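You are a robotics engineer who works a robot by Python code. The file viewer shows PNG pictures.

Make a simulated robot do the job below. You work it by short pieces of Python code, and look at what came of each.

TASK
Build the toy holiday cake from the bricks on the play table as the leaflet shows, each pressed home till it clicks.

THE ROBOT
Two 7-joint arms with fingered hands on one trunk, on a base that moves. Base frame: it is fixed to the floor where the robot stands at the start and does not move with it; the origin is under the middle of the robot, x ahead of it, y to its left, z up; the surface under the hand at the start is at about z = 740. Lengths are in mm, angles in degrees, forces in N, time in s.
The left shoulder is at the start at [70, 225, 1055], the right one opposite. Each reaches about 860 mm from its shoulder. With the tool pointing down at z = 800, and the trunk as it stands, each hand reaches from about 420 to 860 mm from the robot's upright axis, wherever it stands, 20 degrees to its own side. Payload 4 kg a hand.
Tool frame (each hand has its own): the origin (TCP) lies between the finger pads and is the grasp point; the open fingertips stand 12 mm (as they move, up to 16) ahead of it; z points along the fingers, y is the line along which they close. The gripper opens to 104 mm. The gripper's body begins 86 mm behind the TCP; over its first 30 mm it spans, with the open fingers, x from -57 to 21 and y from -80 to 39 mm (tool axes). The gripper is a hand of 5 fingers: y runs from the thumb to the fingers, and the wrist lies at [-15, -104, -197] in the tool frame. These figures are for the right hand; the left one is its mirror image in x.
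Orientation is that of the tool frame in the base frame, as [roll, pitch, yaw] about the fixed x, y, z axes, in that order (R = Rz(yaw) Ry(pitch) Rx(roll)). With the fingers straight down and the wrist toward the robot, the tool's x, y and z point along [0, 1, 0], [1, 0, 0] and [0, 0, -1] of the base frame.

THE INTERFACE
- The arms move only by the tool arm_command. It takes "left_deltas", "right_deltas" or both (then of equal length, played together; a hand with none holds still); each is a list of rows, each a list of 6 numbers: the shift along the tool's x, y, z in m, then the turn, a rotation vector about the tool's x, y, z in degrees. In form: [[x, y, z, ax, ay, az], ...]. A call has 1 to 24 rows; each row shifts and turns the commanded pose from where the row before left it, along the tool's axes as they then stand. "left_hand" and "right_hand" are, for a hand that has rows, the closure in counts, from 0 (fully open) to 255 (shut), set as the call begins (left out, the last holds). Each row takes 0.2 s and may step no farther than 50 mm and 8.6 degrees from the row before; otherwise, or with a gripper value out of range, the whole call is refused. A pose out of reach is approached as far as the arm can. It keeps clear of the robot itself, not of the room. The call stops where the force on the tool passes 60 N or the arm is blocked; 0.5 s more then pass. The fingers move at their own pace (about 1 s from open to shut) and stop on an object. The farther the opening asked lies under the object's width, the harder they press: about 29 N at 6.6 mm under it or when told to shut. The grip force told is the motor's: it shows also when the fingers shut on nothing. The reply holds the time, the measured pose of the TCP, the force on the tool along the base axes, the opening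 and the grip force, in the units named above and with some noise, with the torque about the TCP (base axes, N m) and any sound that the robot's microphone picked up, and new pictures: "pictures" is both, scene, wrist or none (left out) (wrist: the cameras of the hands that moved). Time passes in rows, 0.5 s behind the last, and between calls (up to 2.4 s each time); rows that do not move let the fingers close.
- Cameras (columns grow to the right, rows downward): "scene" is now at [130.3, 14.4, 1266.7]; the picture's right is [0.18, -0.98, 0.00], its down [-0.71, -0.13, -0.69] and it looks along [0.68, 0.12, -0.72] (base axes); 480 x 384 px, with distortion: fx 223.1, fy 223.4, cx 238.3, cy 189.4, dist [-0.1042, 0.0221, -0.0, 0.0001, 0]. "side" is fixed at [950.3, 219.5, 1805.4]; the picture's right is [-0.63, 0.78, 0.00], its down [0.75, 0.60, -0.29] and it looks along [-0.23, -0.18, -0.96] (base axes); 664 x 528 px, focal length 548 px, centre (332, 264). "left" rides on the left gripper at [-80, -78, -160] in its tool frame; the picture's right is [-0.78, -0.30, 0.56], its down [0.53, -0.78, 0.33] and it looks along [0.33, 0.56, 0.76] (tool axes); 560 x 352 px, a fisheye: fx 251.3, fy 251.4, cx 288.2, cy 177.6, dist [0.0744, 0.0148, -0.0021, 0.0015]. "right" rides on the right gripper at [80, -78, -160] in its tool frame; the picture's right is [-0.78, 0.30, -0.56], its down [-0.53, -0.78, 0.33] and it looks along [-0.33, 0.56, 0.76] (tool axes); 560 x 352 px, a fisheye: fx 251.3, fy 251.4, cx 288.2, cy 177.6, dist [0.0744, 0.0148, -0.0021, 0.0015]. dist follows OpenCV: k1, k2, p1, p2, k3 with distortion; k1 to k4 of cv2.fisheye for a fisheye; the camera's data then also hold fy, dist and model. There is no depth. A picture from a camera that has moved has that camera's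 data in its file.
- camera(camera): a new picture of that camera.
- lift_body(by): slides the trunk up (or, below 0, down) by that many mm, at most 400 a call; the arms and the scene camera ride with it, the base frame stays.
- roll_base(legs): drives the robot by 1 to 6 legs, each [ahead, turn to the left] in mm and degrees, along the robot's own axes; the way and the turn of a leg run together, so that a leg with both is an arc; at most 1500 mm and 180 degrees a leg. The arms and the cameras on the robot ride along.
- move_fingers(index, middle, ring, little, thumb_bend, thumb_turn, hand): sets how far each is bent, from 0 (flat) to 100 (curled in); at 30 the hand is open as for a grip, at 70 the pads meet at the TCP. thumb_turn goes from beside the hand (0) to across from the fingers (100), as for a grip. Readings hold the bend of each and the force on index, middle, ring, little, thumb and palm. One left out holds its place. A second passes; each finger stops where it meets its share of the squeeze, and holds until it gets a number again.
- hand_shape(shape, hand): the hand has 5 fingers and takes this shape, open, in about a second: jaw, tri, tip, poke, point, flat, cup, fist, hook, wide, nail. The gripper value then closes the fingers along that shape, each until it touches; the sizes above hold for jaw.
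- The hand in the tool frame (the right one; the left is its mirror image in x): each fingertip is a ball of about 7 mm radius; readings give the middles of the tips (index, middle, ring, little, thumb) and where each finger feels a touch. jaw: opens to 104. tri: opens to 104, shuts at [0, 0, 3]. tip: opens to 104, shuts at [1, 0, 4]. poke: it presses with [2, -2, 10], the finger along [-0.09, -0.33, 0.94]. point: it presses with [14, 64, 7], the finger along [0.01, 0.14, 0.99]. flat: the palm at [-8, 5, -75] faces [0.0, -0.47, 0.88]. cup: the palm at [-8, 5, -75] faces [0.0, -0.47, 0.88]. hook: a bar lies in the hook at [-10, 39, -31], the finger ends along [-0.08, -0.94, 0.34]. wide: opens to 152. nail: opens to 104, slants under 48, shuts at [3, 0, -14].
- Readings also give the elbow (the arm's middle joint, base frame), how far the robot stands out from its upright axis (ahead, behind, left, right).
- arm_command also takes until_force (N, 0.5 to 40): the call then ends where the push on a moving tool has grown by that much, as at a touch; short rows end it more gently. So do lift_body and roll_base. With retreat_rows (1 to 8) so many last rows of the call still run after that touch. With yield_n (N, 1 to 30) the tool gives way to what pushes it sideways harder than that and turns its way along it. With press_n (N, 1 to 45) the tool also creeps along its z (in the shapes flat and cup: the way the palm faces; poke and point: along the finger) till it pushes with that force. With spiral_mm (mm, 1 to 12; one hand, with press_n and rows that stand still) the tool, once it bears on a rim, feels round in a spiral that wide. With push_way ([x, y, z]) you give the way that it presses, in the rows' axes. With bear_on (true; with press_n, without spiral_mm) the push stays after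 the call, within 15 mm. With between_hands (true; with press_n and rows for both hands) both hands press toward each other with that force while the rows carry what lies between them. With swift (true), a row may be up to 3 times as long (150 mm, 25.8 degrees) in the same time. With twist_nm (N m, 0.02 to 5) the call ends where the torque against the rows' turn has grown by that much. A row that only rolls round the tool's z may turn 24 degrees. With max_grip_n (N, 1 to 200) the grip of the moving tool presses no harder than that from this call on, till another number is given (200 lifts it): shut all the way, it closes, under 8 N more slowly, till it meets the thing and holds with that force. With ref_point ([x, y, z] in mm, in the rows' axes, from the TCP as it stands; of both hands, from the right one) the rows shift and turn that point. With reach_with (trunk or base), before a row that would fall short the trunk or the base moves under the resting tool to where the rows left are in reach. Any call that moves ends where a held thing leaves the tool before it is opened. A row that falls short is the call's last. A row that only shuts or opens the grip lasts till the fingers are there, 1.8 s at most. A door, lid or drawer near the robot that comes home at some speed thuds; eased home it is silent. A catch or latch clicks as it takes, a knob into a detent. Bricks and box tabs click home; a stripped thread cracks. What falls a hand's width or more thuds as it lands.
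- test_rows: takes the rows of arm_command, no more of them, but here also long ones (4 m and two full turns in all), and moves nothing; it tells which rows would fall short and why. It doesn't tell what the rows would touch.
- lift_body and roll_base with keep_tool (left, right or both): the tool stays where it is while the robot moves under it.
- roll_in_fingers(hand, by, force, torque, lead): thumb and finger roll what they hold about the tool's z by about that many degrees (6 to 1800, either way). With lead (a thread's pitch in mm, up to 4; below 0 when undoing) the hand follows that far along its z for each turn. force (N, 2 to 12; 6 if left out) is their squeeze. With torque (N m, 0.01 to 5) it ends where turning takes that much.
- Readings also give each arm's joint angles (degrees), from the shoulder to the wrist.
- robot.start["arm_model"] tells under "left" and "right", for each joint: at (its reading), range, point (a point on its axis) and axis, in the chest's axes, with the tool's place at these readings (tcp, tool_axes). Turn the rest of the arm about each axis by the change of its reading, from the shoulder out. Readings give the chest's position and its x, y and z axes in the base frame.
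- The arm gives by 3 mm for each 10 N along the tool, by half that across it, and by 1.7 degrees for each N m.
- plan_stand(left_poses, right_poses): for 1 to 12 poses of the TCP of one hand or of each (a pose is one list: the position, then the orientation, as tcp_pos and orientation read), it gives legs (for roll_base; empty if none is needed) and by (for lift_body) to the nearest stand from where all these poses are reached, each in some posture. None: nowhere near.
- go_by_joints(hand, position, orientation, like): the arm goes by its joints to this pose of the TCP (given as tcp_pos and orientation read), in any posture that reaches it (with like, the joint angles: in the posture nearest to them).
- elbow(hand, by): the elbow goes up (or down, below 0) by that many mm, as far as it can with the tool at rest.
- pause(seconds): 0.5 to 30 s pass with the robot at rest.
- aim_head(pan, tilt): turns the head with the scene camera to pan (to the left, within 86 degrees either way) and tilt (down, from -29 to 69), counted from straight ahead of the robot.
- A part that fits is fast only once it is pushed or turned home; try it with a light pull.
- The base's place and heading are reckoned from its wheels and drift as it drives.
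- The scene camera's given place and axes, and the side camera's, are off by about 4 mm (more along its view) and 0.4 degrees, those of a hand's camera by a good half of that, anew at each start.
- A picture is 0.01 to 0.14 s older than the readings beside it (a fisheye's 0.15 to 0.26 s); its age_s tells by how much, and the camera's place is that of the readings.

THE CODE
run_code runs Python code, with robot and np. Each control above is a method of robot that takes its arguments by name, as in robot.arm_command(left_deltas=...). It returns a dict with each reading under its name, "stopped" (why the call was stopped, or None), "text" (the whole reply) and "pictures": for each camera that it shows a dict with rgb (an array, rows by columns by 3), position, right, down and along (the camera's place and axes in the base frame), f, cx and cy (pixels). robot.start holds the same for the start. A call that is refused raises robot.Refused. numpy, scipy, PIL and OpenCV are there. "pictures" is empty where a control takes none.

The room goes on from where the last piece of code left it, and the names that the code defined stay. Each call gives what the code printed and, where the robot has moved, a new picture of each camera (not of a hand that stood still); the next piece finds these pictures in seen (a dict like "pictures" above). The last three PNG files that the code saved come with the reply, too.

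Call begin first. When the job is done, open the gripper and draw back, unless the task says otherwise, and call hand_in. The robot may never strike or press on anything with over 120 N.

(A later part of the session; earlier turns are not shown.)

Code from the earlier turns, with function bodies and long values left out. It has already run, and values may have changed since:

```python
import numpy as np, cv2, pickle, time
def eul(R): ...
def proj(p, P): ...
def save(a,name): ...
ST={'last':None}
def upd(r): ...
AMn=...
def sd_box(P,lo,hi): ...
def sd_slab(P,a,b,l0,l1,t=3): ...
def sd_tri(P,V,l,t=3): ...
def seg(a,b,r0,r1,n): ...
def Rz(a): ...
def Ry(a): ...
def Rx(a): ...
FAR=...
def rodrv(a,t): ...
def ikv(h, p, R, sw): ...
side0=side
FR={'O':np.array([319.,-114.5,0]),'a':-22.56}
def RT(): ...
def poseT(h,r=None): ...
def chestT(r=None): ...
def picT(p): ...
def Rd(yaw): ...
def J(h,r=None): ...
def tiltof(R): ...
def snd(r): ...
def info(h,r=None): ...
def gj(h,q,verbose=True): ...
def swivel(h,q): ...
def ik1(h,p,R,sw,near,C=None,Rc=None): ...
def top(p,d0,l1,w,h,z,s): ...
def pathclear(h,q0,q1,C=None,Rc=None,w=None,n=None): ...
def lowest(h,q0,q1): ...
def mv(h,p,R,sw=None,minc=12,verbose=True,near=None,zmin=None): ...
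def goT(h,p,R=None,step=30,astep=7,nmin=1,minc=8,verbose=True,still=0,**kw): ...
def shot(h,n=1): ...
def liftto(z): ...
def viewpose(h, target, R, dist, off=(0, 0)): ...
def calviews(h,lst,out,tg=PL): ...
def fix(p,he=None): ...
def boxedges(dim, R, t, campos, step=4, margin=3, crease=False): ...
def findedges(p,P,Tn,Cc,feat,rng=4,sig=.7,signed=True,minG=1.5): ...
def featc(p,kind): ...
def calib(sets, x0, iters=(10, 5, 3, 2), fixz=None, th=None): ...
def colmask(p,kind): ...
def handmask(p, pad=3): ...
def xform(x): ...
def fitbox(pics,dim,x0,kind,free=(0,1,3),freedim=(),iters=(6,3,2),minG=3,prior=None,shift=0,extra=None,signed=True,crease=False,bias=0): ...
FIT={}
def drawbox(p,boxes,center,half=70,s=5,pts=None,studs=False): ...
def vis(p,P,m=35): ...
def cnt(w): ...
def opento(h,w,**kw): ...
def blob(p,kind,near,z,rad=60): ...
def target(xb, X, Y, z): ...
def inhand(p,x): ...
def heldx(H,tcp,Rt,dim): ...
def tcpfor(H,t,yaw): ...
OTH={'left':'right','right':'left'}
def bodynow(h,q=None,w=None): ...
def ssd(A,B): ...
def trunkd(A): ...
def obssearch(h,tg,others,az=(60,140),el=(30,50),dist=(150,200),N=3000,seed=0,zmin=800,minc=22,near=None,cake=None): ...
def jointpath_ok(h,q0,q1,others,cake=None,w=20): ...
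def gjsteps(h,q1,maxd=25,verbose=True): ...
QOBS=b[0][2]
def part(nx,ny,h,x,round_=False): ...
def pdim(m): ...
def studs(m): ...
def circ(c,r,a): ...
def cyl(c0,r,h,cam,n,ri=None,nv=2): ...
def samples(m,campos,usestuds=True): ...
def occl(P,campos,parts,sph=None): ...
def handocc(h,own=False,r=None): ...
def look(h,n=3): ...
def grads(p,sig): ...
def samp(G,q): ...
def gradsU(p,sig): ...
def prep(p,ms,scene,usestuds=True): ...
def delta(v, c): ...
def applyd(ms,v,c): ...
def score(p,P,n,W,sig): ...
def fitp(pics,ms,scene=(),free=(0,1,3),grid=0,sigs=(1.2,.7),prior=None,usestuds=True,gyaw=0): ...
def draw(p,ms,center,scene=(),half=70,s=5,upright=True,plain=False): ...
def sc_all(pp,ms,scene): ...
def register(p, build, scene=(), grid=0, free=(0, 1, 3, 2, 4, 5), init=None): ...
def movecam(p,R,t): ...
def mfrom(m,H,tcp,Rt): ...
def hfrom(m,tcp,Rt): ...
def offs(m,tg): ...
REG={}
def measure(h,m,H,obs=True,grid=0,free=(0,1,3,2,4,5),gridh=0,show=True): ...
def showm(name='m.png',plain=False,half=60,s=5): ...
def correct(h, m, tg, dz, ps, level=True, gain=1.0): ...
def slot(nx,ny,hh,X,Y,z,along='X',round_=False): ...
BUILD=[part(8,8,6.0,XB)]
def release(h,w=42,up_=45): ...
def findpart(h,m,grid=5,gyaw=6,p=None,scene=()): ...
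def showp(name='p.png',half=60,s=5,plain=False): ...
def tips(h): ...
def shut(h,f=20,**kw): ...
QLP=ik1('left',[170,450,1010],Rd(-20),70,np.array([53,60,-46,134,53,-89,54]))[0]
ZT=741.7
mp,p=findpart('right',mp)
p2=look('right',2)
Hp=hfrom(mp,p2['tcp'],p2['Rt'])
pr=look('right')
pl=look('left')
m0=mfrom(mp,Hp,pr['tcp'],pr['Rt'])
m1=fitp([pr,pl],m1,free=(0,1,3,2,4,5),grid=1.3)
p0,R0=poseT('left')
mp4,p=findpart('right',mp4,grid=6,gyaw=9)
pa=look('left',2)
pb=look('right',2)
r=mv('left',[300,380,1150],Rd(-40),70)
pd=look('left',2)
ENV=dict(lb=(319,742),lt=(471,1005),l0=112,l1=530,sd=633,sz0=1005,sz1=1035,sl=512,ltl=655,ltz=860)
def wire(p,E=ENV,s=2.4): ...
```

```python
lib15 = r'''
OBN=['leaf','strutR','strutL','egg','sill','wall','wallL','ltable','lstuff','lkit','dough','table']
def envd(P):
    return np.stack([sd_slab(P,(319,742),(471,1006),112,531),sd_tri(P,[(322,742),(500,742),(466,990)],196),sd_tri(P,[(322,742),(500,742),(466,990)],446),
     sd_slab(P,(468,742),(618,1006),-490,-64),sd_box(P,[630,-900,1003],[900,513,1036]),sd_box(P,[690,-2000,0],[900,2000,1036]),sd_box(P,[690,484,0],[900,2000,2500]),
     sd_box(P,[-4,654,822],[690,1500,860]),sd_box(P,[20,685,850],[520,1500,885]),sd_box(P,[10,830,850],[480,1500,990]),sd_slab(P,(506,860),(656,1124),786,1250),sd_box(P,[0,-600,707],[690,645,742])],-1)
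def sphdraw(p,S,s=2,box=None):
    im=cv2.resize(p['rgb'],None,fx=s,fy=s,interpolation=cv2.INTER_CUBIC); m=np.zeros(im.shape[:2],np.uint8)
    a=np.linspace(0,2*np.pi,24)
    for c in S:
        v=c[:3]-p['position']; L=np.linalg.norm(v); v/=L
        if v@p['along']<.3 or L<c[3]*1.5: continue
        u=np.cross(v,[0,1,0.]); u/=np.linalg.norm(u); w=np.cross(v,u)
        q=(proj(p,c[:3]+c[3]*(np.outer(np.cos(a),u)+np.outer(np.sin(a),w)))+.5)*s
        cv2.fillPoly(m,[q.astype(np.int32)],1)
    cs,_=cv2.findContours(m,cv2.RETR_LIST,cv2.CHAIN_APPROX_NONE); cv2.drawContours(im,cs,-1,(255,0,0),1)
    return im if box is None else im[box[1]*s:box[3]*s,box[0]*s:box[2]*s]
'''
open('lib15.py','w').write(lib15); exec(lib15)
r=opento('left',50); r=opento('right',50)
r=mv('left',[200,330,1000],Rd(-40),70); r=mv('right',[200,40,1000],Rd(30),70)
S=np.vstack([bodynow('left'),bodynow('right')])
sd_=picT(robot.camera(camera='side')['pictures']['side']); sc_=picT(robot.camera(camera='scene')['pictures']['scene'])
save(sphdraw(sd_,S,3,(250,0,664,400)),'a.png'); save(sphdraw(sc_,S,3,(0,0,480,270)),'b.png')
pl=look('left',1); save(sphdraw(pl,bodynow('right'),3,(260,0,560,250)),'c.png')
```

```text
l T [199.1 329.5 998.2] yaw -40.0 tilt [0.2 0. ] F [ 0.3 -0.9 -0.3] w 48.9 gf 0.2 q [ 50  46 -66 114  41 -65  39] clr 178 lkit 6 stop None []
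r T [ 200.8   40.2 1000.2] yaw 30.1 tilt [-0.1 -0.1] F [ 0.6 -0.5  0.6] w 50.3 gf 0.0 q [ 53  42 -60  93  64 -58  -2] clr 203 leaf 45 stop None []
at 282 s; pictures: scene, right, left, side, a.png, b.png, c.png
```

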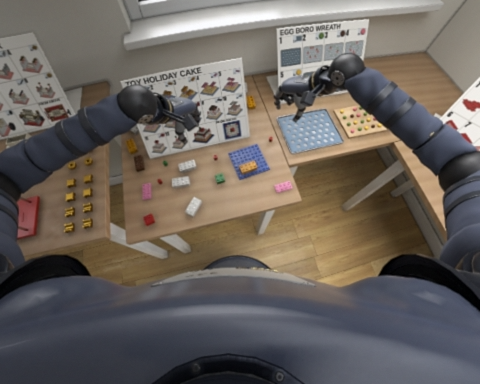

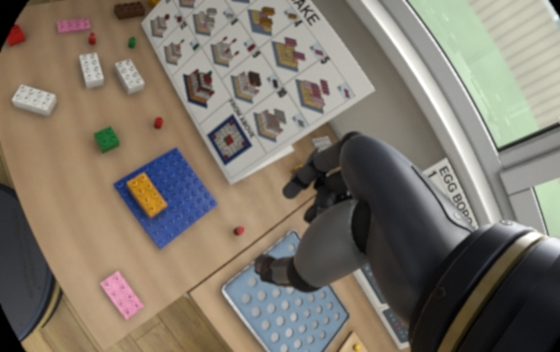

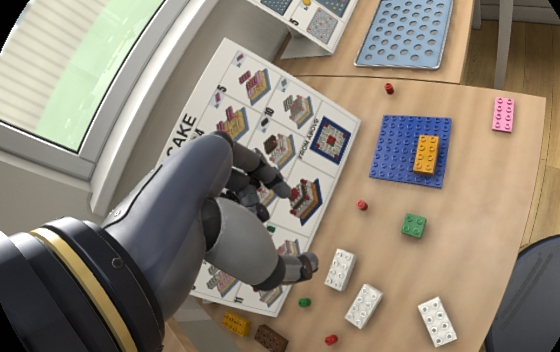

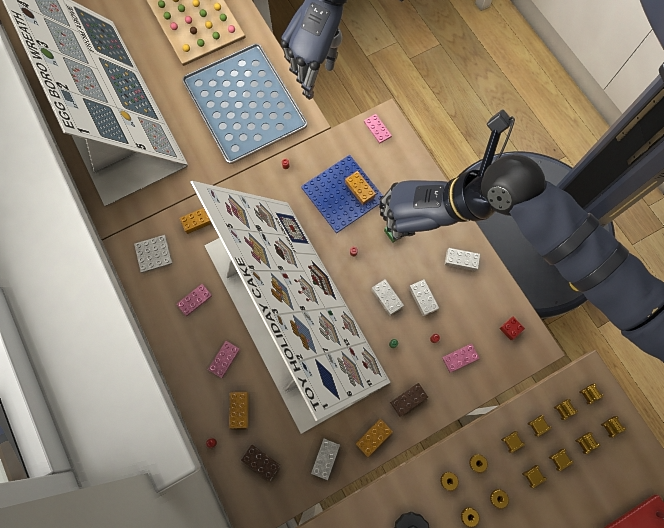

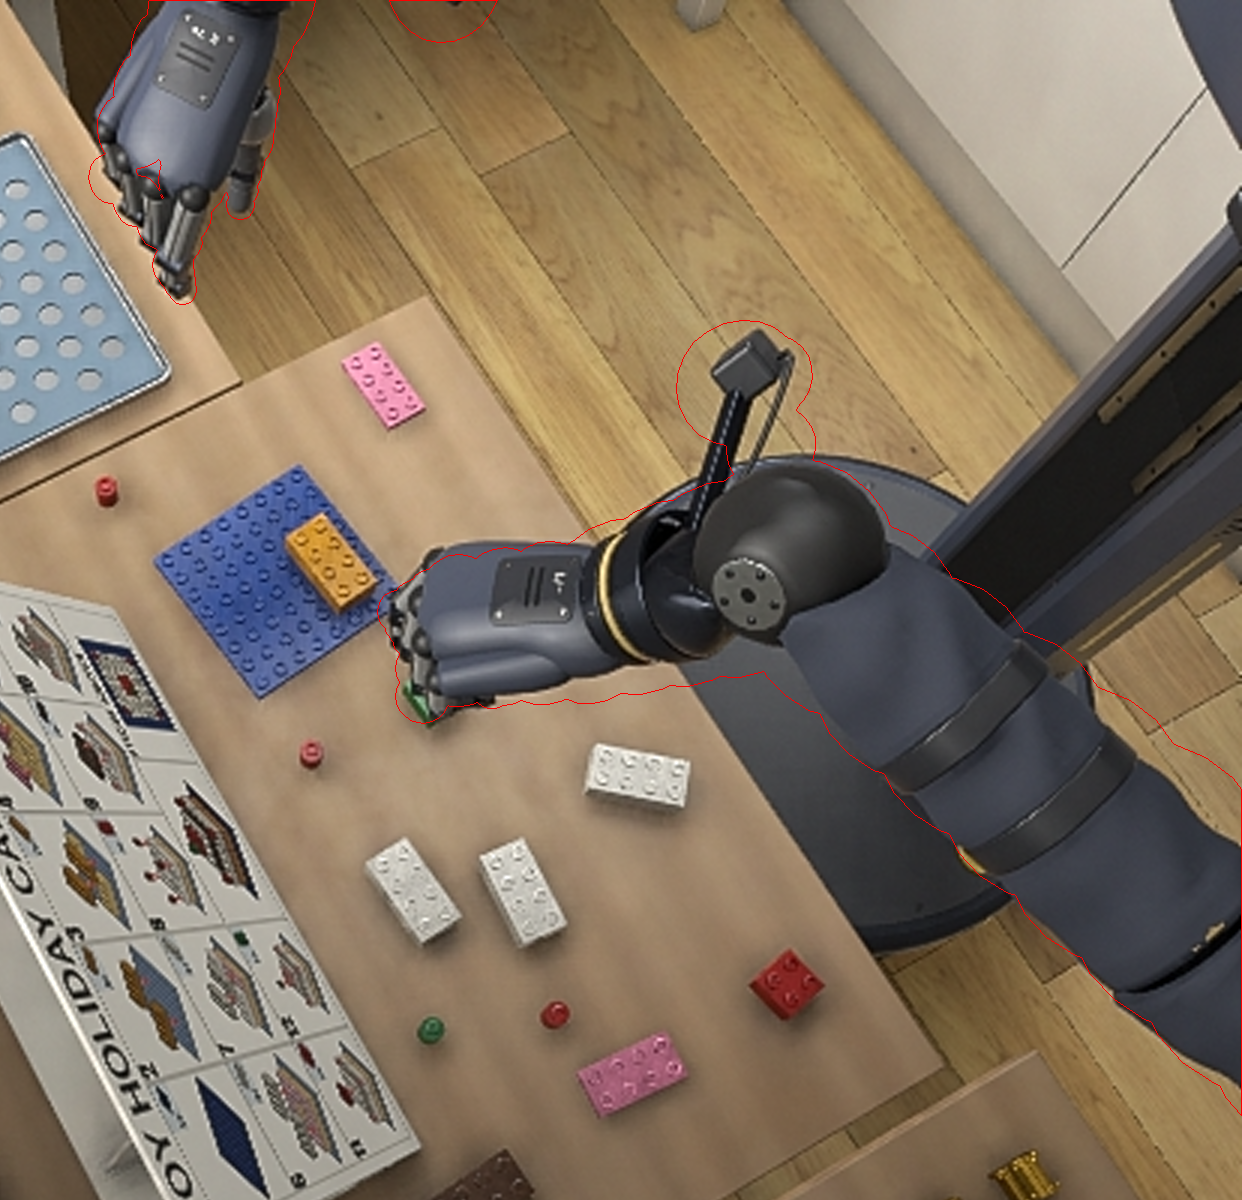

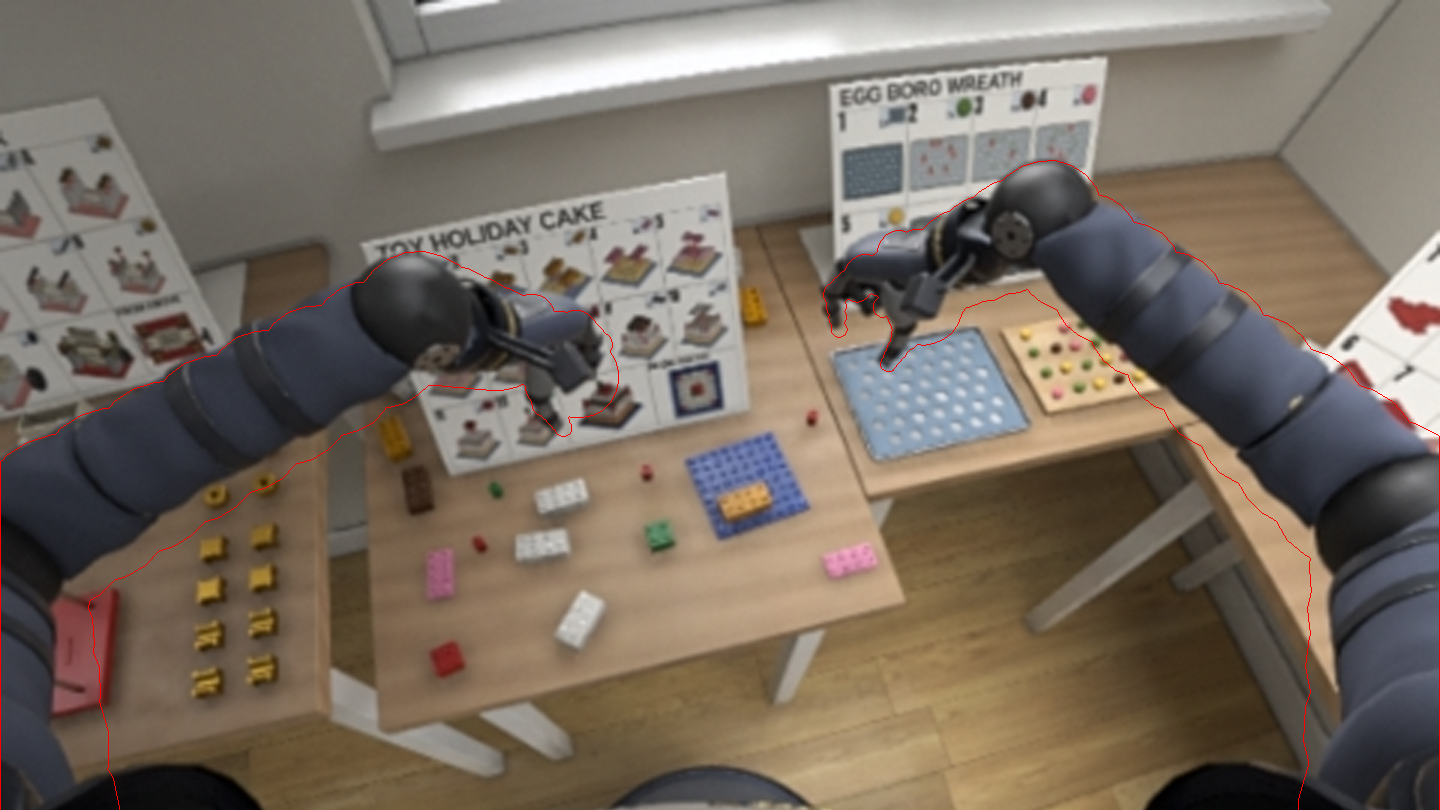

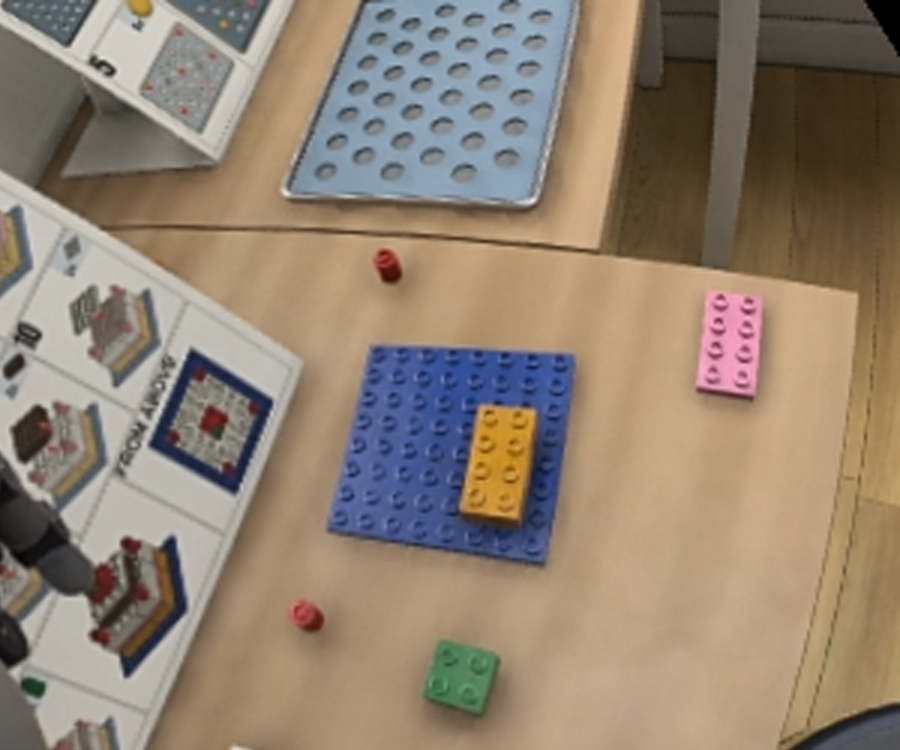

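```python
lib16 = r'''
def handsph(h,w=50,nail=False):
    y=w/2+8
    if nail: F=[seg([0,-30,-95],[0,-y-14,-52],20,13,4),seg([0,-y-14,-52],[0,-y-18,-24],12,10,3),seg([0,-y-18,-24],[0,-y,-14],10,8,2),seg([6,22,-76],[4,y+20,-42],13,10,4),seg([4,y+20,-42],[1,y+17,-22],10,9,2),seg([1,y+17,-22],[1,y,-14],9,8,2)]
    else: F=[seg([0,-30,-95],[0,-y-8,-45],20,13,4),seg([0,-y-8,-45],[0,-y-11,-17],12,10,3),seg([0,-y-6,-8],[0,-y,2],9,8,2),seg([6,22,-76],[4,y+17,-38],13,10,4),seg([4,y+17,-38],[1,y+13,-12],10,9,2),seg([1,y+7,-5],[1,y,3],8,8,2)]
    S=[seg([-15,-104,-197],[-15,-58,-136],37,32,4),seg([-2,-42,-118],[3,18,-80],23,17,4),seg([-30,-42,-118],[-40,10,-86],23,17,4),seg([-16,-15,-112],[-16,22,-84],19,15,3),
       seg([-12,34,-46],[-44,24,-58],12,12,3),seg([-10,-4,-47],[-36,-7,-60],9,9,3),
       np.array([[83,-84,-168,22.]]),seg([15,-92,-175],[62,-88,-174],14,14,3)]+F
    S=np.vstack(S)
    if h=='left': S[:,0]*=-1
    return S
NAIL={'left':False,'right':False}
def bodyv(h,Q,C,Rc,w=50):
    m=AMn[h]; Q=np.atleast_2d(Q); n=len(Q); R=np.tile(np.eye(3),(n,1,1)); t=np.zeros((n,3)); dq=np.radians(Q-m['at']); P={}
    for i in range(7):
        if i in (1,3,5): P[i]=R@m['pt'][i]+t
        Ri=rodrv(m['ax'][i],dq[:,i]); t=np.einsum('nij,nj->ni',R,m['pt'][i]-Ri@m['pt'][i])+t; R=R@Ri
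    p=R@m['tcp']+t; R=R@m['R']; H=handsph(h,w,NAIL[h]); s1=np.linspace(0,1,7)[None,:,None]; s2=np.linspace(0,1,10)[None,:,None]
    A=np.concatenate([P[1][:,None]+(P[3]-P[1])[:,None]*s1,P[3][:,None]+(P[5]-P[3])[:,None]*s2,np.einsum('nij,kj->nki',R,H[:,:3])+p[:,None]],1)
    rad=np.r_[np.linspace(56,48,7),np.linspace(48,38,10),H[:,3]]
    return A,rad
def body(h,q,C,Rc,w=50):
    A,rad=bodyv(h,q,C,Rc,w); return np.c_[A[0]@Rc.T+C,rad]
def clear(h,q,C,Rc,w=50,full=False):
    A=body(h,q,C,Rc,w); D=envd(A[:,:3])-A[:,3:]; D[17:,-1]+=np.where(A[17:,3]<=13.01,60,20)
    if full: 
        i,j=np.unravel_index(D.argmin(),D.shape); return round(float(D.min()),1),OBN[j],int(i)
    return D.min(-1)
def clearv(h,Q,C,Rc,w=50,tab=True,selfc=True):
    A,rad=bodyv(h,Q,C,Rc,w)
    Wd=(A@Rc.T if Rc.ndim==2 else np.einsum('nij,nkj->nki',Rc,A))+(C if C.ndim==1 else C[:,None])
    D=envd(Wd)-rad[None,:,None]
    if tab: D[:,17:,-1]+=np.where(rad[17:]<=13.01,60,20)
    else: D[:,:,-1]-=22
    c=D.min((1,2))
    if selfc: c=np.minimum(c,(np.minimum(sd_box(A,[-120,-170,-300],[165,170,90]),sd_box(A,[-70,-100,90],[170,100,330]))-rad)[:,5:].min(1)+20)
    return c
def gsearch(h,tg,yaws,leans,pits,w,bases,heads,N=20000,seed=0,zr=(1090,1420),up_=(0,25,50),tipz=3.,top_=3,swr=(0,200)):
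    rng=np.random.default_rng(seed); tg=np.array(tg,float); H=handsph(h,w,NAIL[h]); cand=[]
    for yw in yaws:
      for lean in leans:
        for pit in pits:
            Rt=Rd(yw)@Ry(lean)@Rx(pit); p=tg-Rt@[0,0,tipz]; D=envd(H[:,:3]@Rt.T+p)-H[:,3:]; D[:,-1]+=np.where(H[:,3]<=13.01,60,20)
            if D.min()>8: cand.append((yw,lean,pit,Rt,p))
    if not cand: return []
    ci=rng.integers(len(cand),size=N); Rt=np.array([c[3] for c in cand])[ci]; P=np.array([c[4] for c in cand])[ci]
    hd=rng.uniform(*heads,N) if isinstance(heads,tuple) else np.array(heads,float)[rng.integers(len(heads),size=N)]
    Rc=rodrv(np.array([0,0,1.]),np.radians(hd)); bs=np.array(bases,float); C=np.c_[bs[rng.integers(len(bs),size=N)],rng.uniform(*zr,N)]; sw=rng.uniform(*swr,N)
    RcT=np.swapaxes(Rc,1,2); out,E,W=ikv(h,np.einsum('nij,nj->ni',RcT,P-C),RcT@Rt,sw); res=[]
    for Q,mg in out:
        k=np.where((mg>9)&(Q[:,3]>25)&(abs(Q[:,5])>15))[0][:2500]
        if not len(k): continue
        c=clearv(h,Q[k],C[k],Rc[k],w); kk=np.argsort(-c)[:150]; k=k[kk]; c=c[kk]
        for u in up_[1:]: c=np.minimum(c,clearv(h,Q[k],C[k]+[0,0,u],Rc[k],w))
        for i,cc in zip(k,c):
            cd=cand[ci[i]]; res.append(dict(c=cc,q=Q[i],C=C[i],head=hd[i],sw=sw[i],yaw=cd[0],lean=cd[1],pit=cd[2],R=cd[3],p=cd[4],w=w,h=h,sc=min(cc,40)-.15*abs(cd[1])-.03*abs(hd[i])))
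    res.sort(key=lambda d:-d['sc']); return res[:top_]
def gshow(n,b):
    zz=np.arange(0,300,10.); cv=clearv(b['h'],np.tile(b['q'],(len(zz),1)),b['C']+np.outer(zz,[0,0,1]),Rz(b['head']),b['w']).min()
    print(n,b['h'][0],'yaw %.0f'%b['yaw'],'w',b['w'],'clr %.0f vert %.0f'%(b['c'],cv),'q',np.round(b['q']).astype(int),'head %.0f'%b['head'],np.round(b['C']).astype(int),'sw %.0f'%b['sw'],'lean',b['lean'],'pit',b['pit'])
'''
open('lib16.py','w').write(lib16); exec(lib16)
t=time.time()
for name in ['or2','or3','or4','pk1','pk2']:
    d,l,a,kind=FAR[name]
    for h in ['left','right']:
        NAIL[h]=kind=='p'
        for k in ((90,-90) if kind=='p' else (0,90,-90,180)):
            yaw=(a+k+180)%360-180; w=48 if k in(90,-90) else 80
            b=gsearch(h,[d,l,ZT+(7 if kind=='p' else 12)],[yaw],(-10,-5,0,5,10) if kind=='p' else range(-30,31,10),[0] if kind=='p' else (-5,0,5),w,[(-135,326)],(-90,90),tipz=-14 if kind=='p' else 3,top_=1)
            if b and b[0]['c']>12: gshow(name,b[0])
        NAIL[h]=False
print(time.time()-t)
```

```text
or2 l yaw -2 w 80 clr 50 vert 39 q [  58   27 -137   33  -99   49  -83] head -68 [-135  326 1376] sw 147 lean 20 pit 5
or2 l yaw 88 w 48 clr 37 vert 2 q [  82   -5 -137   29  -88   97   -3] head -42 [-135  326 1106] sw 134 lean -30 pit -5
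or2 r yaw -2 w 80 clr 28 vert 28 q [  60   31 -131   41   70   21   75] head 2 [-135  326 1318] sw 140 lean 30 pit -5
or2 r yaw 88 w 48 clr 58 vert 7 q [ -52  134  -36   86 -124  -49 -159] head 33 [-135  326 1100] sw 186 lean -10 pit 5
or2 r yaw -92 w 48 clr 15 vert -35 q [-56 111 -42  75 142 -46 104] head 62 [-135  326 1171] sw 190 lean -20 pit 5
or3 l yaw 63 w 80 clr 17 vert -37 q [-43  91 -49  68 101 -35 126] head -84 [-135  326 1250] sw 182 lean 10 pit 0
or3 l yaw -27 w 48 clr 32 vert -27 q [ 75  40 -95  45 -45  47 158] head -14 [-135  326 1099] sw 100 lean -30 pit 5
or3 l yaw -117 w 80 clr 37 vert 10 q [  77   51 -106   51  -22   58   41] head -21 [-135  326 1115] sw 111 lean 30 pit -5
or4 r yaw -166 w 80 clr 16 vert 8 q [-51 133 -31  88  20  63  -2] head 84 [-135  326 1097] sw 180 lean -10 pit 0
pk1 l yaw -79 w 48 clr 12 vert -9 q [ -55  124  -31   79 -116  -43 -126] head -66 [-135  326 1105] sw 181 lean -5 pit 0
16.51996159553528
at 282 s; pictures: none, as the robot has not moved
```

```python
lib17 = r'''
_hs=handsph if 'HS0' not in globals() else HS0
HS0=_hs
def handsph(h,w=50,nail=False):
    if nail!='point': return HS0(h,w,nail)
    S=np.vstack([HS0('right',0)[:25],seg([0,-30,-95],[8,-22,-50],20,14,4),seg([8,-22,-50],[20,18,-22],13,11,4),seg([10,30,-80],[14,62,-2],12,8,8)])
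    if h=='left': S[:,0]*=-1
    return S
def tipoff(h):
    s=1 if h=='right' else -1
    return np.array({False:[0,0,3.],True:[0,0,-14.],'point':[14.*s,63,0]}[NAIL[h]])
def gopt(h,tg,lo,hi,w,N=2500,its=7,seed=0,ups=(0,25,50),axis=None,cap=40,pen=(0,.1,.3,0,0,.03,0,0,0),branch=None,tr=None):
    # x: yaw,lean,pit,sw,zc,head,slide,based,basel
    rng=np.random.default_rng(seed); lo=np.array(lo,float); hi=np.array(hi,float); tg=np.array(tg,float); ez=np.array([0,0,1.]); pen=np.array(pen)
    def ev(X):
        Rt=rodrv(ez,np.radians(X[:,0]))@Rd(0)@rodrv(np.array([0,1.,0]),np.radians(X[:,1]))@rodrv(np.array([1.,0,0]),np.radians(X[:,2]))
        ax=np.c_[-np.sin(np.radians(X[:,0])),np.cos(np.radians(X[:,0])),0*X[:,0]]
        P=tg+ax*X[:,6:7]-Rt@tipoff(h); Rc=rodrv(ez,np.radians(X[:,5])); C=np.c_[X[:,7:9],X[:,4]]; RcT=np.swapaxes(Rc,1,2)
        out,_,_=ikv(h,np.einsum('nij,nj->ni',RcT,P-C),RcT@Rt,X[:,3])
        M=np.stack([np.where((Q[:,3]>22)&(abs(Q[:,5])>15),mg,-99) for Q,mg in out]); 
        if branch is not None: M=np.where(np.stack([np.sign(Q[:,5])==branch for Q,mg in out]),M,-99)
        b=M.argmax(0); i=np.arange(len(X)); Q=np.stack([o[0] for o in out])[b,i]; mg=M[b,i]
        c=np.full(len(X),-99.); k=np.where(mg>9)[0]
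        if len(k):
            c[k]=clearv(h,Q[k],C[k],Rc[k],w)
            for u in (tr if tr is not None else [[0,0,u] for u in ups[1:]]):
                k=k[c[k]>-15]
                if len(k): c[k]=np.minimum(c[k],clearv(h,Q[k],C[k]+u,Rc[k],w))
        return np.minimum(c,cap)+.02*c-np.abs(X)@pen+.1*np.minimum(mg,25),c,Q,C,Rt,P
    X=rng.uniform(lo,hi,(N*4,9)); s=ev(X)[0]
    for it in range(its):
        k=np.argsort(-s)[:25]; X0=X[k]; X=np.vstack([X0,np.clip(np.repeat(X0,16,0)+rng.normal(size=(400,9))*(hi-lo)*.1*.75**it,lo,hi)]); s,c,Q,C,Rt,P=ev(X)
    i=s.argmax(); x=X[i]
    return dict(c=c[i],q=Q[i],C=C[i],head=x[5],sw=x[3],yaw=x[0],lean=round(x[1]),pit=round(x[2]),slide=round(x[6]),R=Rt[i],p=P[i],w=w,h=h)
'''
open('lib17.py','w').write(lib17); exec(lib17)
t=time.time()
def trybrick(name,hands,heads=(-45,45),swmax=140,ks=(0,90,-90,180),base=(-135,326)):
    d,l,a,kind=FAR[name]; out=[]
    for h in hands:
        for k in ks:
            yaw=(a+k+180)%360-180; w=48 if k in(90,-90) else 78; sl=16 if w==48 else 7
            b=gopt(h,[d,l,ZT+12],[yaw-6,-35,-6,0,1090,heads[0],-sl,base[0],base[1]],[yaw+6,35,6,swmax,1420,heads[1],sl,base[0],base[1]],w,pen=(0,.1,.3,0,0,.03,.1,0,0))
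            if b['c']>14: gshow(name+' sl%d'%b['slide'],b); out.append(b)
    return out
for n,hs in (('or2',['right','left']),('or4',['left','right']),('or3',['left']),('w4',['left','right']),('br1',['left']),('br2',['left'])): trybrick(n,hs)
print(time.time()-t)
```

```text
or2 sl7 r yaw 2 w 78 clr 35 vert 35 q [ 47  41 -67  63  89 -23   7] head -3 [-135  326 1209] sw 80 lean 28 pit -4
or2 sl0 r yaw 82 w 48 clr 41 vert 18 q [ 57  33 -43  52 -93  82 102] head -0 [-135  326 1090] sw 54 lean -3 pit 0
or2 sl0 l yaw 2 w 78 clr 41 vert 31 q [ 49   2 -45  31  -7 -74  72] head -42 [-135  326 1265] sw 39 lean 16 pit 0
or2 sl-12 l yaw 88 w 48 clr 40 vert 9 q [  75    1 -124   24  -97   92  -10] head -45 [-135  326 1162] sw 121 lean -23 pit 0
or4 sl-7 l yaw 8 w 78 clr 16 vert 16 q [ 10  22 -27  86  -9 -58  37] head 0 [-135  326 1296] sw 34 lean 11 pit -2
or4 sl-7 l yaw -172 w 78 clr 19 vert 19 q [  82   26 -120   51  -56   88   23] head 2 [-135  326 1166] sw 118 lean 3 pit 4
or4 sl6 r yaw 8 w 78 clr 22 vert 22 q [ 61   5 -98  58  36 -68  94] head 30 [-135  326 1252] sw 85 lean -2 pit 6
or3 sl-7 l yaw -23 w 48 clr 38 vert -22 q [ 71  48 -91  53 135 -43 -18] head -17 [-135  326 1097] sw 98 lean -35 pit 4
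or3 sl0 l yaw -115 w 78 clr 40 vert 12 q [ 69  66 -90  61 -36  58  54] head -29 [-135  326 1090] sw 102 lean 26 pit -5
w4 sl16 l yaw 137 w 48 clr 21 vert 18 q [ 68  73 -92  68 -81 101 -20] head -34 [-135  326 1125] sw 106 lean 17 pit 6
w4 sl0 l yaw -45 w 48 clr 32 vert 6 q [ 34  33 -43  74  42 -48 -27] head 1 [-135  326 1223] sw 55 lean 19 pit 4
w4 sl7 l yaw -145 w 78 clr 35 vert -1 q [  78   66 -112   54  -56   90   52] head -33 [-135  326 1137] sw 118 lean -13 pit 6
w4 sl2 r yaw -43 w 48 clr 27 vert -5 q [ 57   1 -57  41  14 -93 114] head 35 [-135  326 1184] sw 50 lean 3 pit 4
br1 sl-4 l yaw -69 w 78 clr 36 vert -5 q [  54   25   -2   39 -129   86  107] head -14 [-135  326 1107] sw 17 lean -1 pit 2
br1 sl-15 l yaw 21 w 48 clr 34 vert 13 q [  88   67 -122   81 -121   20  -85] head -22 [-135  326 1120] sw 117 lean -29 pit 6
br1 sl-16 l yaw -147 w 48 clr 21 vert 21 q [  77   61 -101   34  -45   91   27] head -31 [-135  326 1094] sw 110 lean 16 pit 6
br2 sl-4 l yaw 9 w 78 clr 28 vert 28 q [  42   44 -103   90   -3  -52  108] head -0 [-135  326 1355] sw 101 lean 1 pit 0
br2 sl16 l yaw 87 w 48 clr 24 vert 24 q [ 13  11 -40  63 -15 -88 127] head -0 [-135  326 1403] sw 29 lean -1 pit -2
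br2 sl-16 l yaw -91 w 48 clr 22 vert 22 q [ 41  44 -95  69 -66  25  81] head 1 [-135  326 1386] sw 106 lean 10 pit 6
br2 sl-3 l yaw -172 w 78 clr 27 vert 27 q [ 66  48 -96  86 -80  85  47] head -4 [-135  326 1193] sw 98 lean 1 pit 6
60.165711402893066
at 282 s; pictures: none, as the robot has not moved
```

```python
def rnd(d,l): return part(1,1,19.2,[d,l,ZT,0],True)
PARTS={'w1':part(4,2,19.2,[241,385,ZT,94]),'w2':part(4,2,19.2,[179,419,ZT,87]),'w3':part(4,2,19.2,[70,388,ZT,-41]),'g2':part(2,2,19.2,[157,273,ZT,4.5]),'r2x2':part(2,2,19.2,[62,552,ZT,10]),
 'pk3':part(4,2,6.4,[176,553,ZT,-3]),'pk4':mp4,'br2':part(4,2,19.2,[304,572,ZT,3]),'red2':rnd(202,498),'red3':rnd(253,271),'red4':rnd(284,31),'green1':rnd(277,468),'or4':part(4,2,19.2,[395,600,ZT,14])}
r=mv('right',[150,-100,1080],Rd(10),70)
r=mv('left',[150,400,900],Rd(-20),80); l1=look('left',2)
r=mv('left',[170,580,980],Rd(-10),80); l2=look('left',2)
r=mv('left',[200,290,900],Rd(-30),70); l3=look('left',2)
t=time.time(); ims=[]
for k,m in PARTS.items():
    ps=[p for p in (l1,l2,l3) if len(prep(p,[m],[])[0])>(40 if m['round'] else 150)]
    if not ps: print(k,'unseen'); continue
    m1=fitp(ps,m,free=(0,1) if m['round'] else (0,1,3),grid=3.8,gyaw=0 if m['round'] else 3); PARTS[k]=m1; print(k,m1['x'][:4],FIT['v'][[0,1,3]],FIT['s'],FIT['n'])
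    ims.append(draw(ps[0],[m1],m1['x'][:3],half=35,s=4))
while len(ims)%5: ims.append(ims[0]*0)
save(np.vstack([np.hstack(ims[i:i+5]) for i in range(0,len(ims),5)]),'a.png'); print(time.time()-t)
```

```text
r T [ 149.1 -100.  1079.2] yaw 10.1 tilt [0.2 0.1] F [ 0.7 -1.  -0.5] w 50.3 gf 0.1 q [ 49  59 -44 101  67 -65   8] clr 336 leaf 56 stop None []
l T [151.4 398.4 900.4] yaw -20.0 tilt [ 0.1 -0.1] F [0.6 0.5 0. ] w 48.9 gf 0.1 q [ 36  53 -73 119  15 -64  70] clr 145 lkit 6 stop None []
l T [169.  580.5 980.5] yaw -10.0 tilt [ 0.  -0.2] F [-0.4 -1.1 -0.3] w 48.9 gf 0.1 q [-17  67  -2 126  36 -59  46] clr 128 lstuff 50 stop None []
l T [200.  289.6 899.4] yaw -29.9 tilt [ 0.  -0.2] F [-0.4  0.6 -0.1] w 48.9 gf 0.0 q [ 44  35 -72 101  22 -62  54] clr 142 leaf 56 stop None []
w1 [241.15 386.16 741.7   94.9 ] [0.15 1.16 0.9 ] 1.17 [387, 419]
w2 [178.46 419.98 741.7   84.87] [-0.54  0.98 -2.13] 1.11 [381, 419, 334]
w3 [ 70.18 389.65 741.7  -40.29] [0.18 1.65 0.71] 1.35 [331, 412]
g2 [157.45 273.72 741.7    4.19] [ 0.45  0.72 -0.31] 1.14 [256, 256, 196]
r2x2 [ 61.12 553.48 741.7   12.64] [-0.88  1.48  2.64] 1.22 [196]
pk3 [176.82 554.03 741.7   -3.42] [ 0.82  1.03 -0.42] 0.98 [339, 350]
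pk4 [ 67.82  48.51 741.7   93.55] [-0.52 -1.12  0.9 ] 1.48 [381]
br2 [303.66 573.58 741.7    4.6 ] [-0.34  1.58  1.6 ] 0.78 [419, 262]
red2 [201.75 499.75 741.7    0.  ] [-0.25  1.75  0.  ] 1.12 [83]
red3 [252.18 271.18 741.7    0.  ] [-0.82  0.18  0.  ] 1.07 [75, 74, 83]
red4 [283.56  32.56 741.7    0.  ] [-0.44  1.56  0.  ] 1.3 [60, 65]
green1 [274.86 469.53 741.7    0.  ] [-2.14  1.53  0.  ] 0.92 [82, 65]
or4 [393.95 601.86 741.7   15.38] [-1.05  1.86  1.38] 0.86 [366]
11.30131483078003
at 292 s; pictures: scene, right, left, side, a.png
```

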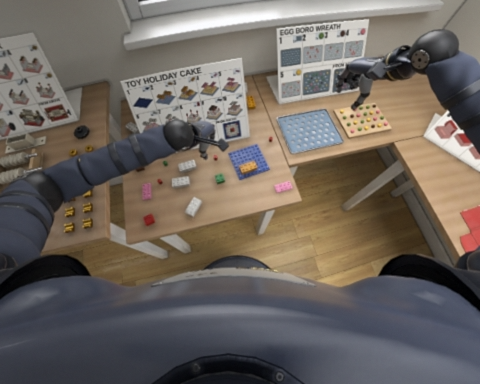

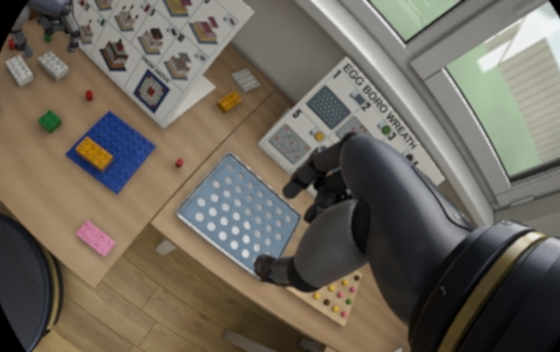

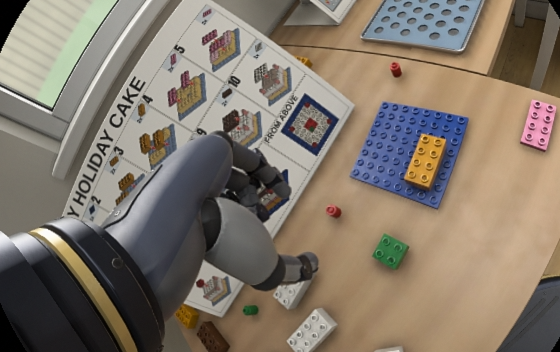

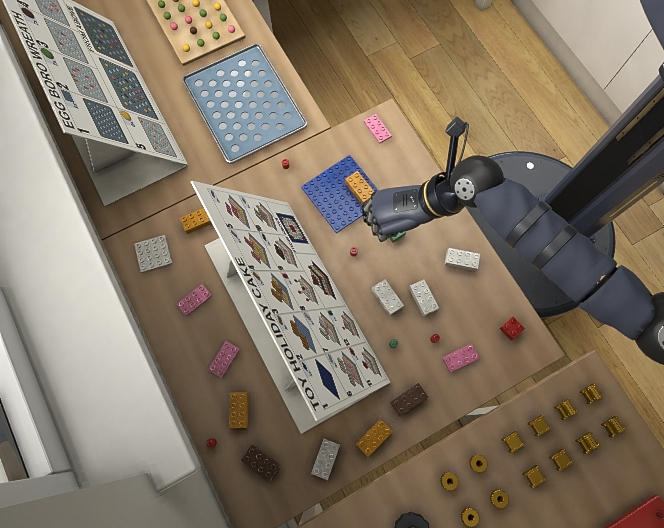

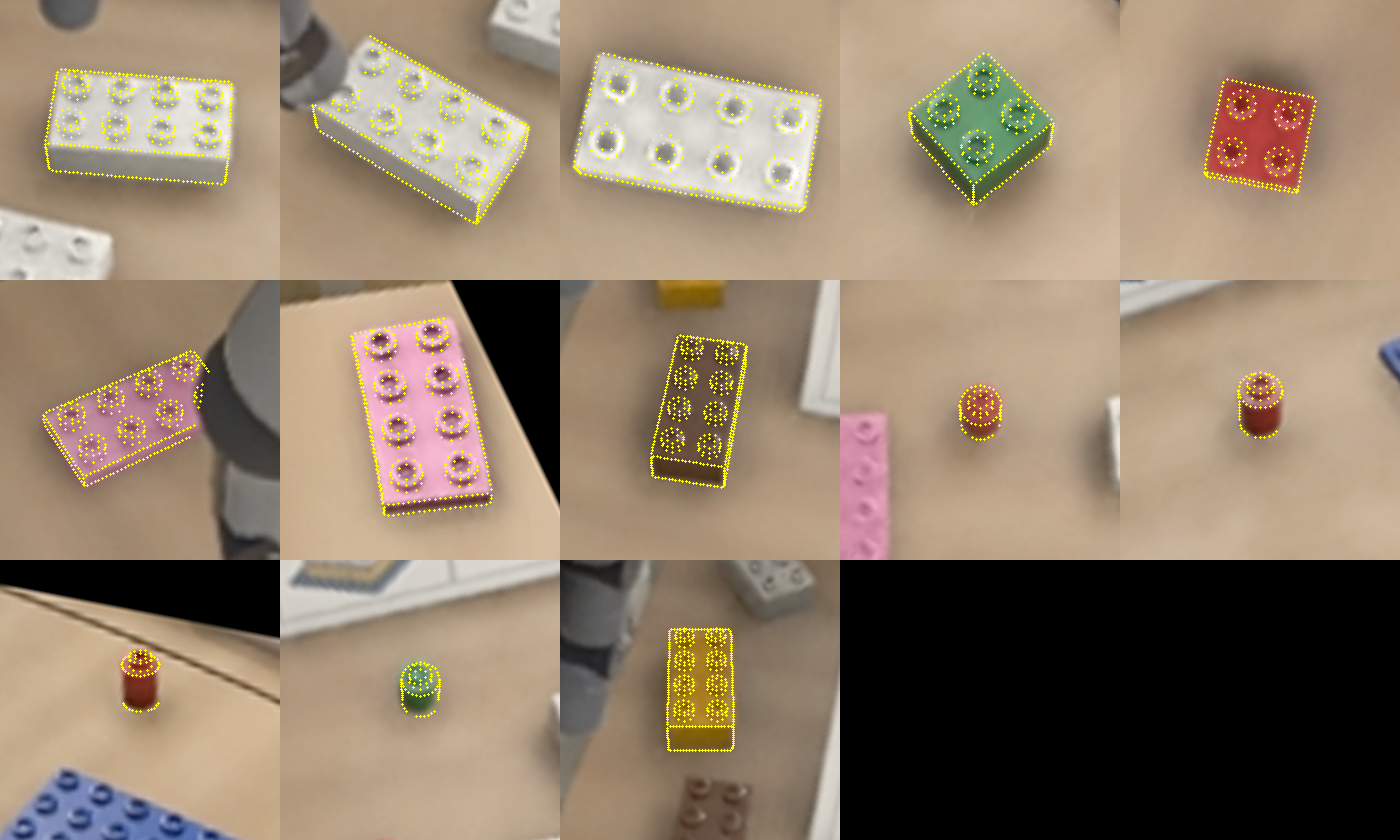

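```python
s0=dict(side0); FR0=dict(O=np.array([319.,-114.5,0]),a=-22.56)
s0=picT(s0)
lm=[BUILD[0]]+[PARTS[k] for k in ('w1','w2','w3','g2','r2x2','pk3','br2','or4','red2','red3','red4','green1')]
q=movecam(s0,np.eye(3),np.array([0,0,8.]))
fitp([q],lm,free=(0,1,3,2),grid=5,usestuds=False,sigs=(1.2,.7)); print(FIT['v'],FIT['s'])
c=lm[0]['x'][:3]+[0,0,6]; q=movecam(q,*delta(FIT['v'],c))
SIDE={k:q[k] for k in ('position','right','down','along','f','cx','cy')}
def sidepic(n=2):
    return dict(SIDE,rgb=np.mean([robot.camera(camera='side')['pictures']['side']['rgb'] for i in range(n)],0).round().astype(np.uint8))
sp=sidepic()
for k,(d,l,a,kind) in FAR.items():
    if k in PARTS: continue
    m=rnd(d,l) if kind=='r' else part(4,4 if kind=='q' else 2,19.2 if kind=='b' else 6.4,[d,l,ZT,a])
    PARTS[k]=fitp([sp],m,free=(0,1) if m['round'] else (0,1,3),grid=5,gyaw=0 if m['round'] else 3); print(k,PARTS[k]['x'][:4],FIT['v'][[0,1,3]],FIT['s'])
save(draw(sp,list(PARTS.values()),[500,330,742],half=190,s=3,upright=False),'a.png')
lib18 = r'''
def edgeok(h,a,b,f,res=1.5):
    n=int(max(2,np.abs(b-a).max()/res)); return f(a+(b-a)*np.linspace(0,1,n+1)[:,None]).min()
def costf(h,w,C=None,Rc=None,other=True,low=True):
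    if C is None: C,Rc=chestT()
    O=body(OTH[h],J(OTH[h]),C,Rc,50)[::2] if other else None
    def f(Q):
        Q=np.atleast_2d(Q); A,rad=bodyv(h,Q,C,Rc,w); Wd=A@Rc.T+C
        D=envd(Wd)-rad[None,:,None]; D[:,:,-1]-=15; c=D.min((1,2))
        c=np.minimum(c,(sd_box(Wd,[135,70,742],[285,222,CAKEZ[0]])-rad).min(1))
        c=np.minimum(c,(np.minimum(sd_box(A,[-120,-170,-300],[165,170,90]),sd_box(A,[-70,-100,90],[170,100,330]))-rad)[:,5:].min(1)+15)
        if O is not None: c=np.minimum(c,(np.linalg.norm(Wd[:,::2,None]-O[None,None,:,:3],axis=3)-rad[None,::2,None]-O[None,None,:,3]).min((1,2))-25)
        return c
    return f
CAKEZ=[775.]
WQ=np.array([1,1,.8,.8,.4,.5,.4])
def plan(h,q0,q1,f,minc=20,seed=0,tmax=25):
    q0=np.array(q0,float); q1=np.array(q1,float); rng=np.random.default_rng(seed); m=AMn[h]
    c0,c1=f(q0)[0],f(q1)[0]; minc=min(minc,c0-1.5,c1-1.5)
    if minc<5: raise RuntimeError('end clearance %.0f %.0f'%(c0,c1))
    if edgeok(h,q0,q1,f)>=minc: path=[q0,q1]
    else:
        lo=np.maximum(np.minimum(q0,q1)-45,m['rng'][:,0]+8); hi=np.minimum(np.maximum(q0,q1)+45,m['rng'][:,1]-8); lo[3]=max(lo[3],20)
        T=[([q1],[-1]),([q0],[-1])]; t0=time.time(); path=None; k=0
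        def ext(Tr,q,stepmax):
            N=np.array(Tr[0]); i=np.argmin((((N-q)*WQ)**2).sum(1)); a=N[i]; d=np.abs(q-a).max(); b=q if d<=stepmax else a+(q-a)*stepmax/d
            n=int(max(2,np.abs(b-a).max()/1.5)); Q=a+(b-a)*np.linspace(0,1,n+1)[1:,None]; bad=np.where(f(Q)<minc)[0]
            j=(bad[0] if len(bad) else n)-1
            if j<0: return None,False
            Tr[0].append(Q[j]); Tr[1].append(i); return len(Tr[0])-1,(not len(bad) and d<=stepmax)
        while time.time()-t0<tmax and path is None:
            A,B=T[k%2],T[1-k%2]; k+=1
            q=rng.uniform(lo,hi) if rng.random()<.4 else np.clip(A[0][rng.integers(len(A[0]))]+rng.normal(size=7)*10/WQ,lo,hi)
            i,_=ext(A,q,25)
            if i is None: continue
            j,done=ext(B,A[0][i],150)
            if done:
                def ch(Tr,i):
                    o=[]
                    while i>=0: o.append(Tr[0][i]); i=Tr[1][i]
                    return o
                path=ch(A,i)[::-1]+ch(B,j)[1:]
                if np.abs(path[0]-q0).max()>1e-6: path=path[::-1]
        if path is None: raise RuntimeError('no path')
        for it in range(60):
            if len(path)<3: break
            i,j=sorted(rng.choice(len(path),2,replace=False))
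            if j-i>1 and edgeok(h,path[i],path[j],f)>=minc: path=path[:i+1]+path[j:]
    # resample and push away from obstacles
    P=[path[0]]
    for a,b in zip(path[:-1],path[1:]):
        n=int(np.ceil(np.abs((b-a)*WQ).max()/7)); P+=[a+(b-a)*(i+1)/n for i in range(n)]
    P=np.array(P)
    if len(P)>2 and f(P).min()<45:
      for it in range(14):
        for i in range(1,len(P)-1):
            cand=np.clip(np.vstack([P[i],(P[i-1]+P[i+1])/2,P[i]+rng.normal(size=(8,7))*1.2/WQ]),m['rng'][:,0]+7,m['rng'][:,1]-7)
            c=f(np.vstack([cand,(cand+P[i-1])/2,(cand+P[i+1])/2])).reshape(3,-1)
            e=(np.maximum(45-c,0)**2).sum(0)*.1+(((cand-P[i-1])*WQ)**2).sum(1)+(((cand-P[i+1])*WQ)**2).sum(1)+1e4*(c.min(0)<minc-.5)
            P[i]=cand[e.argmin()]
    cs=[edgeok(h,a,b,f,1.) for a,b in zip(P[:-1],P[1:])]
    print('  path',len(P),'clr',np.round(cs).astype(int).tolist())
    return P,np.array(cs)
def follow(h,P,cs,f,verbose=True):
    i=0
    while i<len(P)-1:
        j=i+1
        while j<len(P)-1 and j-i<4 and cs[i:j+1].min()>70 and edgeok(h,P[i],P[j+1],f)>70: j+=1
        c=edgeok(h,J(h),P[j],f)
        if c<min(cs[i:j].min()-10,40) or c<4: raise RuntimeError('off path at %d: %.0f'%(i,c))
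        r=gj(h,P[j],False); F=np.linalg.norm(r[h+'_wrist_force'])
        if snd(r) or F>3.5 or np.abs(J(h)-P[j]).max()>6: print('   step',j,snd(r),'F %.1f'%F,np.round(J(h)-P[j]))
        if F>6: raise RuntimeError('force')
        i=j
    if verbose: info(h)
def travel(h,q1,w=None,minc=22,**kw):
    f=costf(h,w or max(ST['last'][h+'_grip_width'],20)); P,cs=plan(h,J(h),q1,f,minc,**kw); follow(h,P,cs,f); return P
def qfor(h,p,R,sws=(40,55,70,85,100,115),w=50,near=None,C=None,Rc=None):
    if C is None: C,Rc=chestT()
    near=J(h) if near is None else near; n=len(sws)
    out,_,_=ikv(h,np.tile(Rc.T@(np.array(p,float)-C),(n,1)),np.tile(Rc.T@R,(n,1,1)),np.array(sws,float)); Q=np.vstack([o[0] for o in out]); mg=np.concatenate([o[1] for o in out])
    c=costf(h,w,C,Rc)(Q); s=np.minimum(c,60)+np.minimum(mg,25)-.08*np.abs(Q-near).sum(1)-1e3*(mg<5); i=s.argmax()
    if mg[i]<5: raise RuntimeError('no ik')
    return Q[i]
def reloc(h,names=None,grid=8):
    p=look(h,2); ms=[m for m in [BUILD[0]]+[PARTS[k] for k in (names or PARTS) if PARTS[k]['x'][0]<310] if len(prep(p,[m],BUILD)[0])>60]
    fitp([p],ms,BUILD,free=(0,1,3),grid=grid,usestuds=False,sigs=(1.3,.7)); v=FIT['v']; c=ms[0]['x'][:3]+[0,0,ms[0]['h']]; R,t=delta(v,c)
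    print('  reloc',np.round(v[[0,1,3]],1),'s',FIT['s'],len(ms),FIT['n'])
    if FIT['s']<.9: raise RuntimeError('weak reloc')
    FR['O']=FR['O']+RT()@t; FR['a']+=v[3]; REG.clear()
    C,Rc=chestT(); print('  chest',np.round(C),'head %.1f'%eul(Rc)[2])
def drive(legs):
    r=upd(robot.roll_base(legs=legs)); C,Rc=chestT(); print('  drive',r['stopped'],snd(r),np.round(C),'head %.1f'%eul(Rc)[2])
    if r['stopped']: raise RuntimeError(r['stopped'])
'''
open('lib18.py','w').write(lib18); exec(lib18)
```

```text
[-0.54 -2.54 -5.29 -0.03  0.    0.  ] 1.45
or2 [509.6   58.01 741.7   -2.77] [ 7.6  -1.99 -0.77] 1.03
wplate [611.06  77.6  741.7  -10.53] [ 3.06 -4.4  -0.53] 1.19
pk1 [577.4  205.31 741.7   12.56] [ 2.4  -2.69  1.56] 1.05
pk2 [575.63 339.14 741.7   31.91] [ 2.63 -0.86  1.91] 1.09
or3 [590.51 438.95 741.7   63.32] [1.51 0.95 0.32] 0.93
red1 [656.   468.97 741.7    0.  ] [-1.    2.97  0.  ] 0.99
br1 [595.83 539.39 741.7  -62.7 ] [1.83 0.39 0.3 ] 0.71
w4 [489.73 591.13 741.7   41.  ] [0.73 3.13 0.  ] 1.48
at 292 s; pictures: a.png
```

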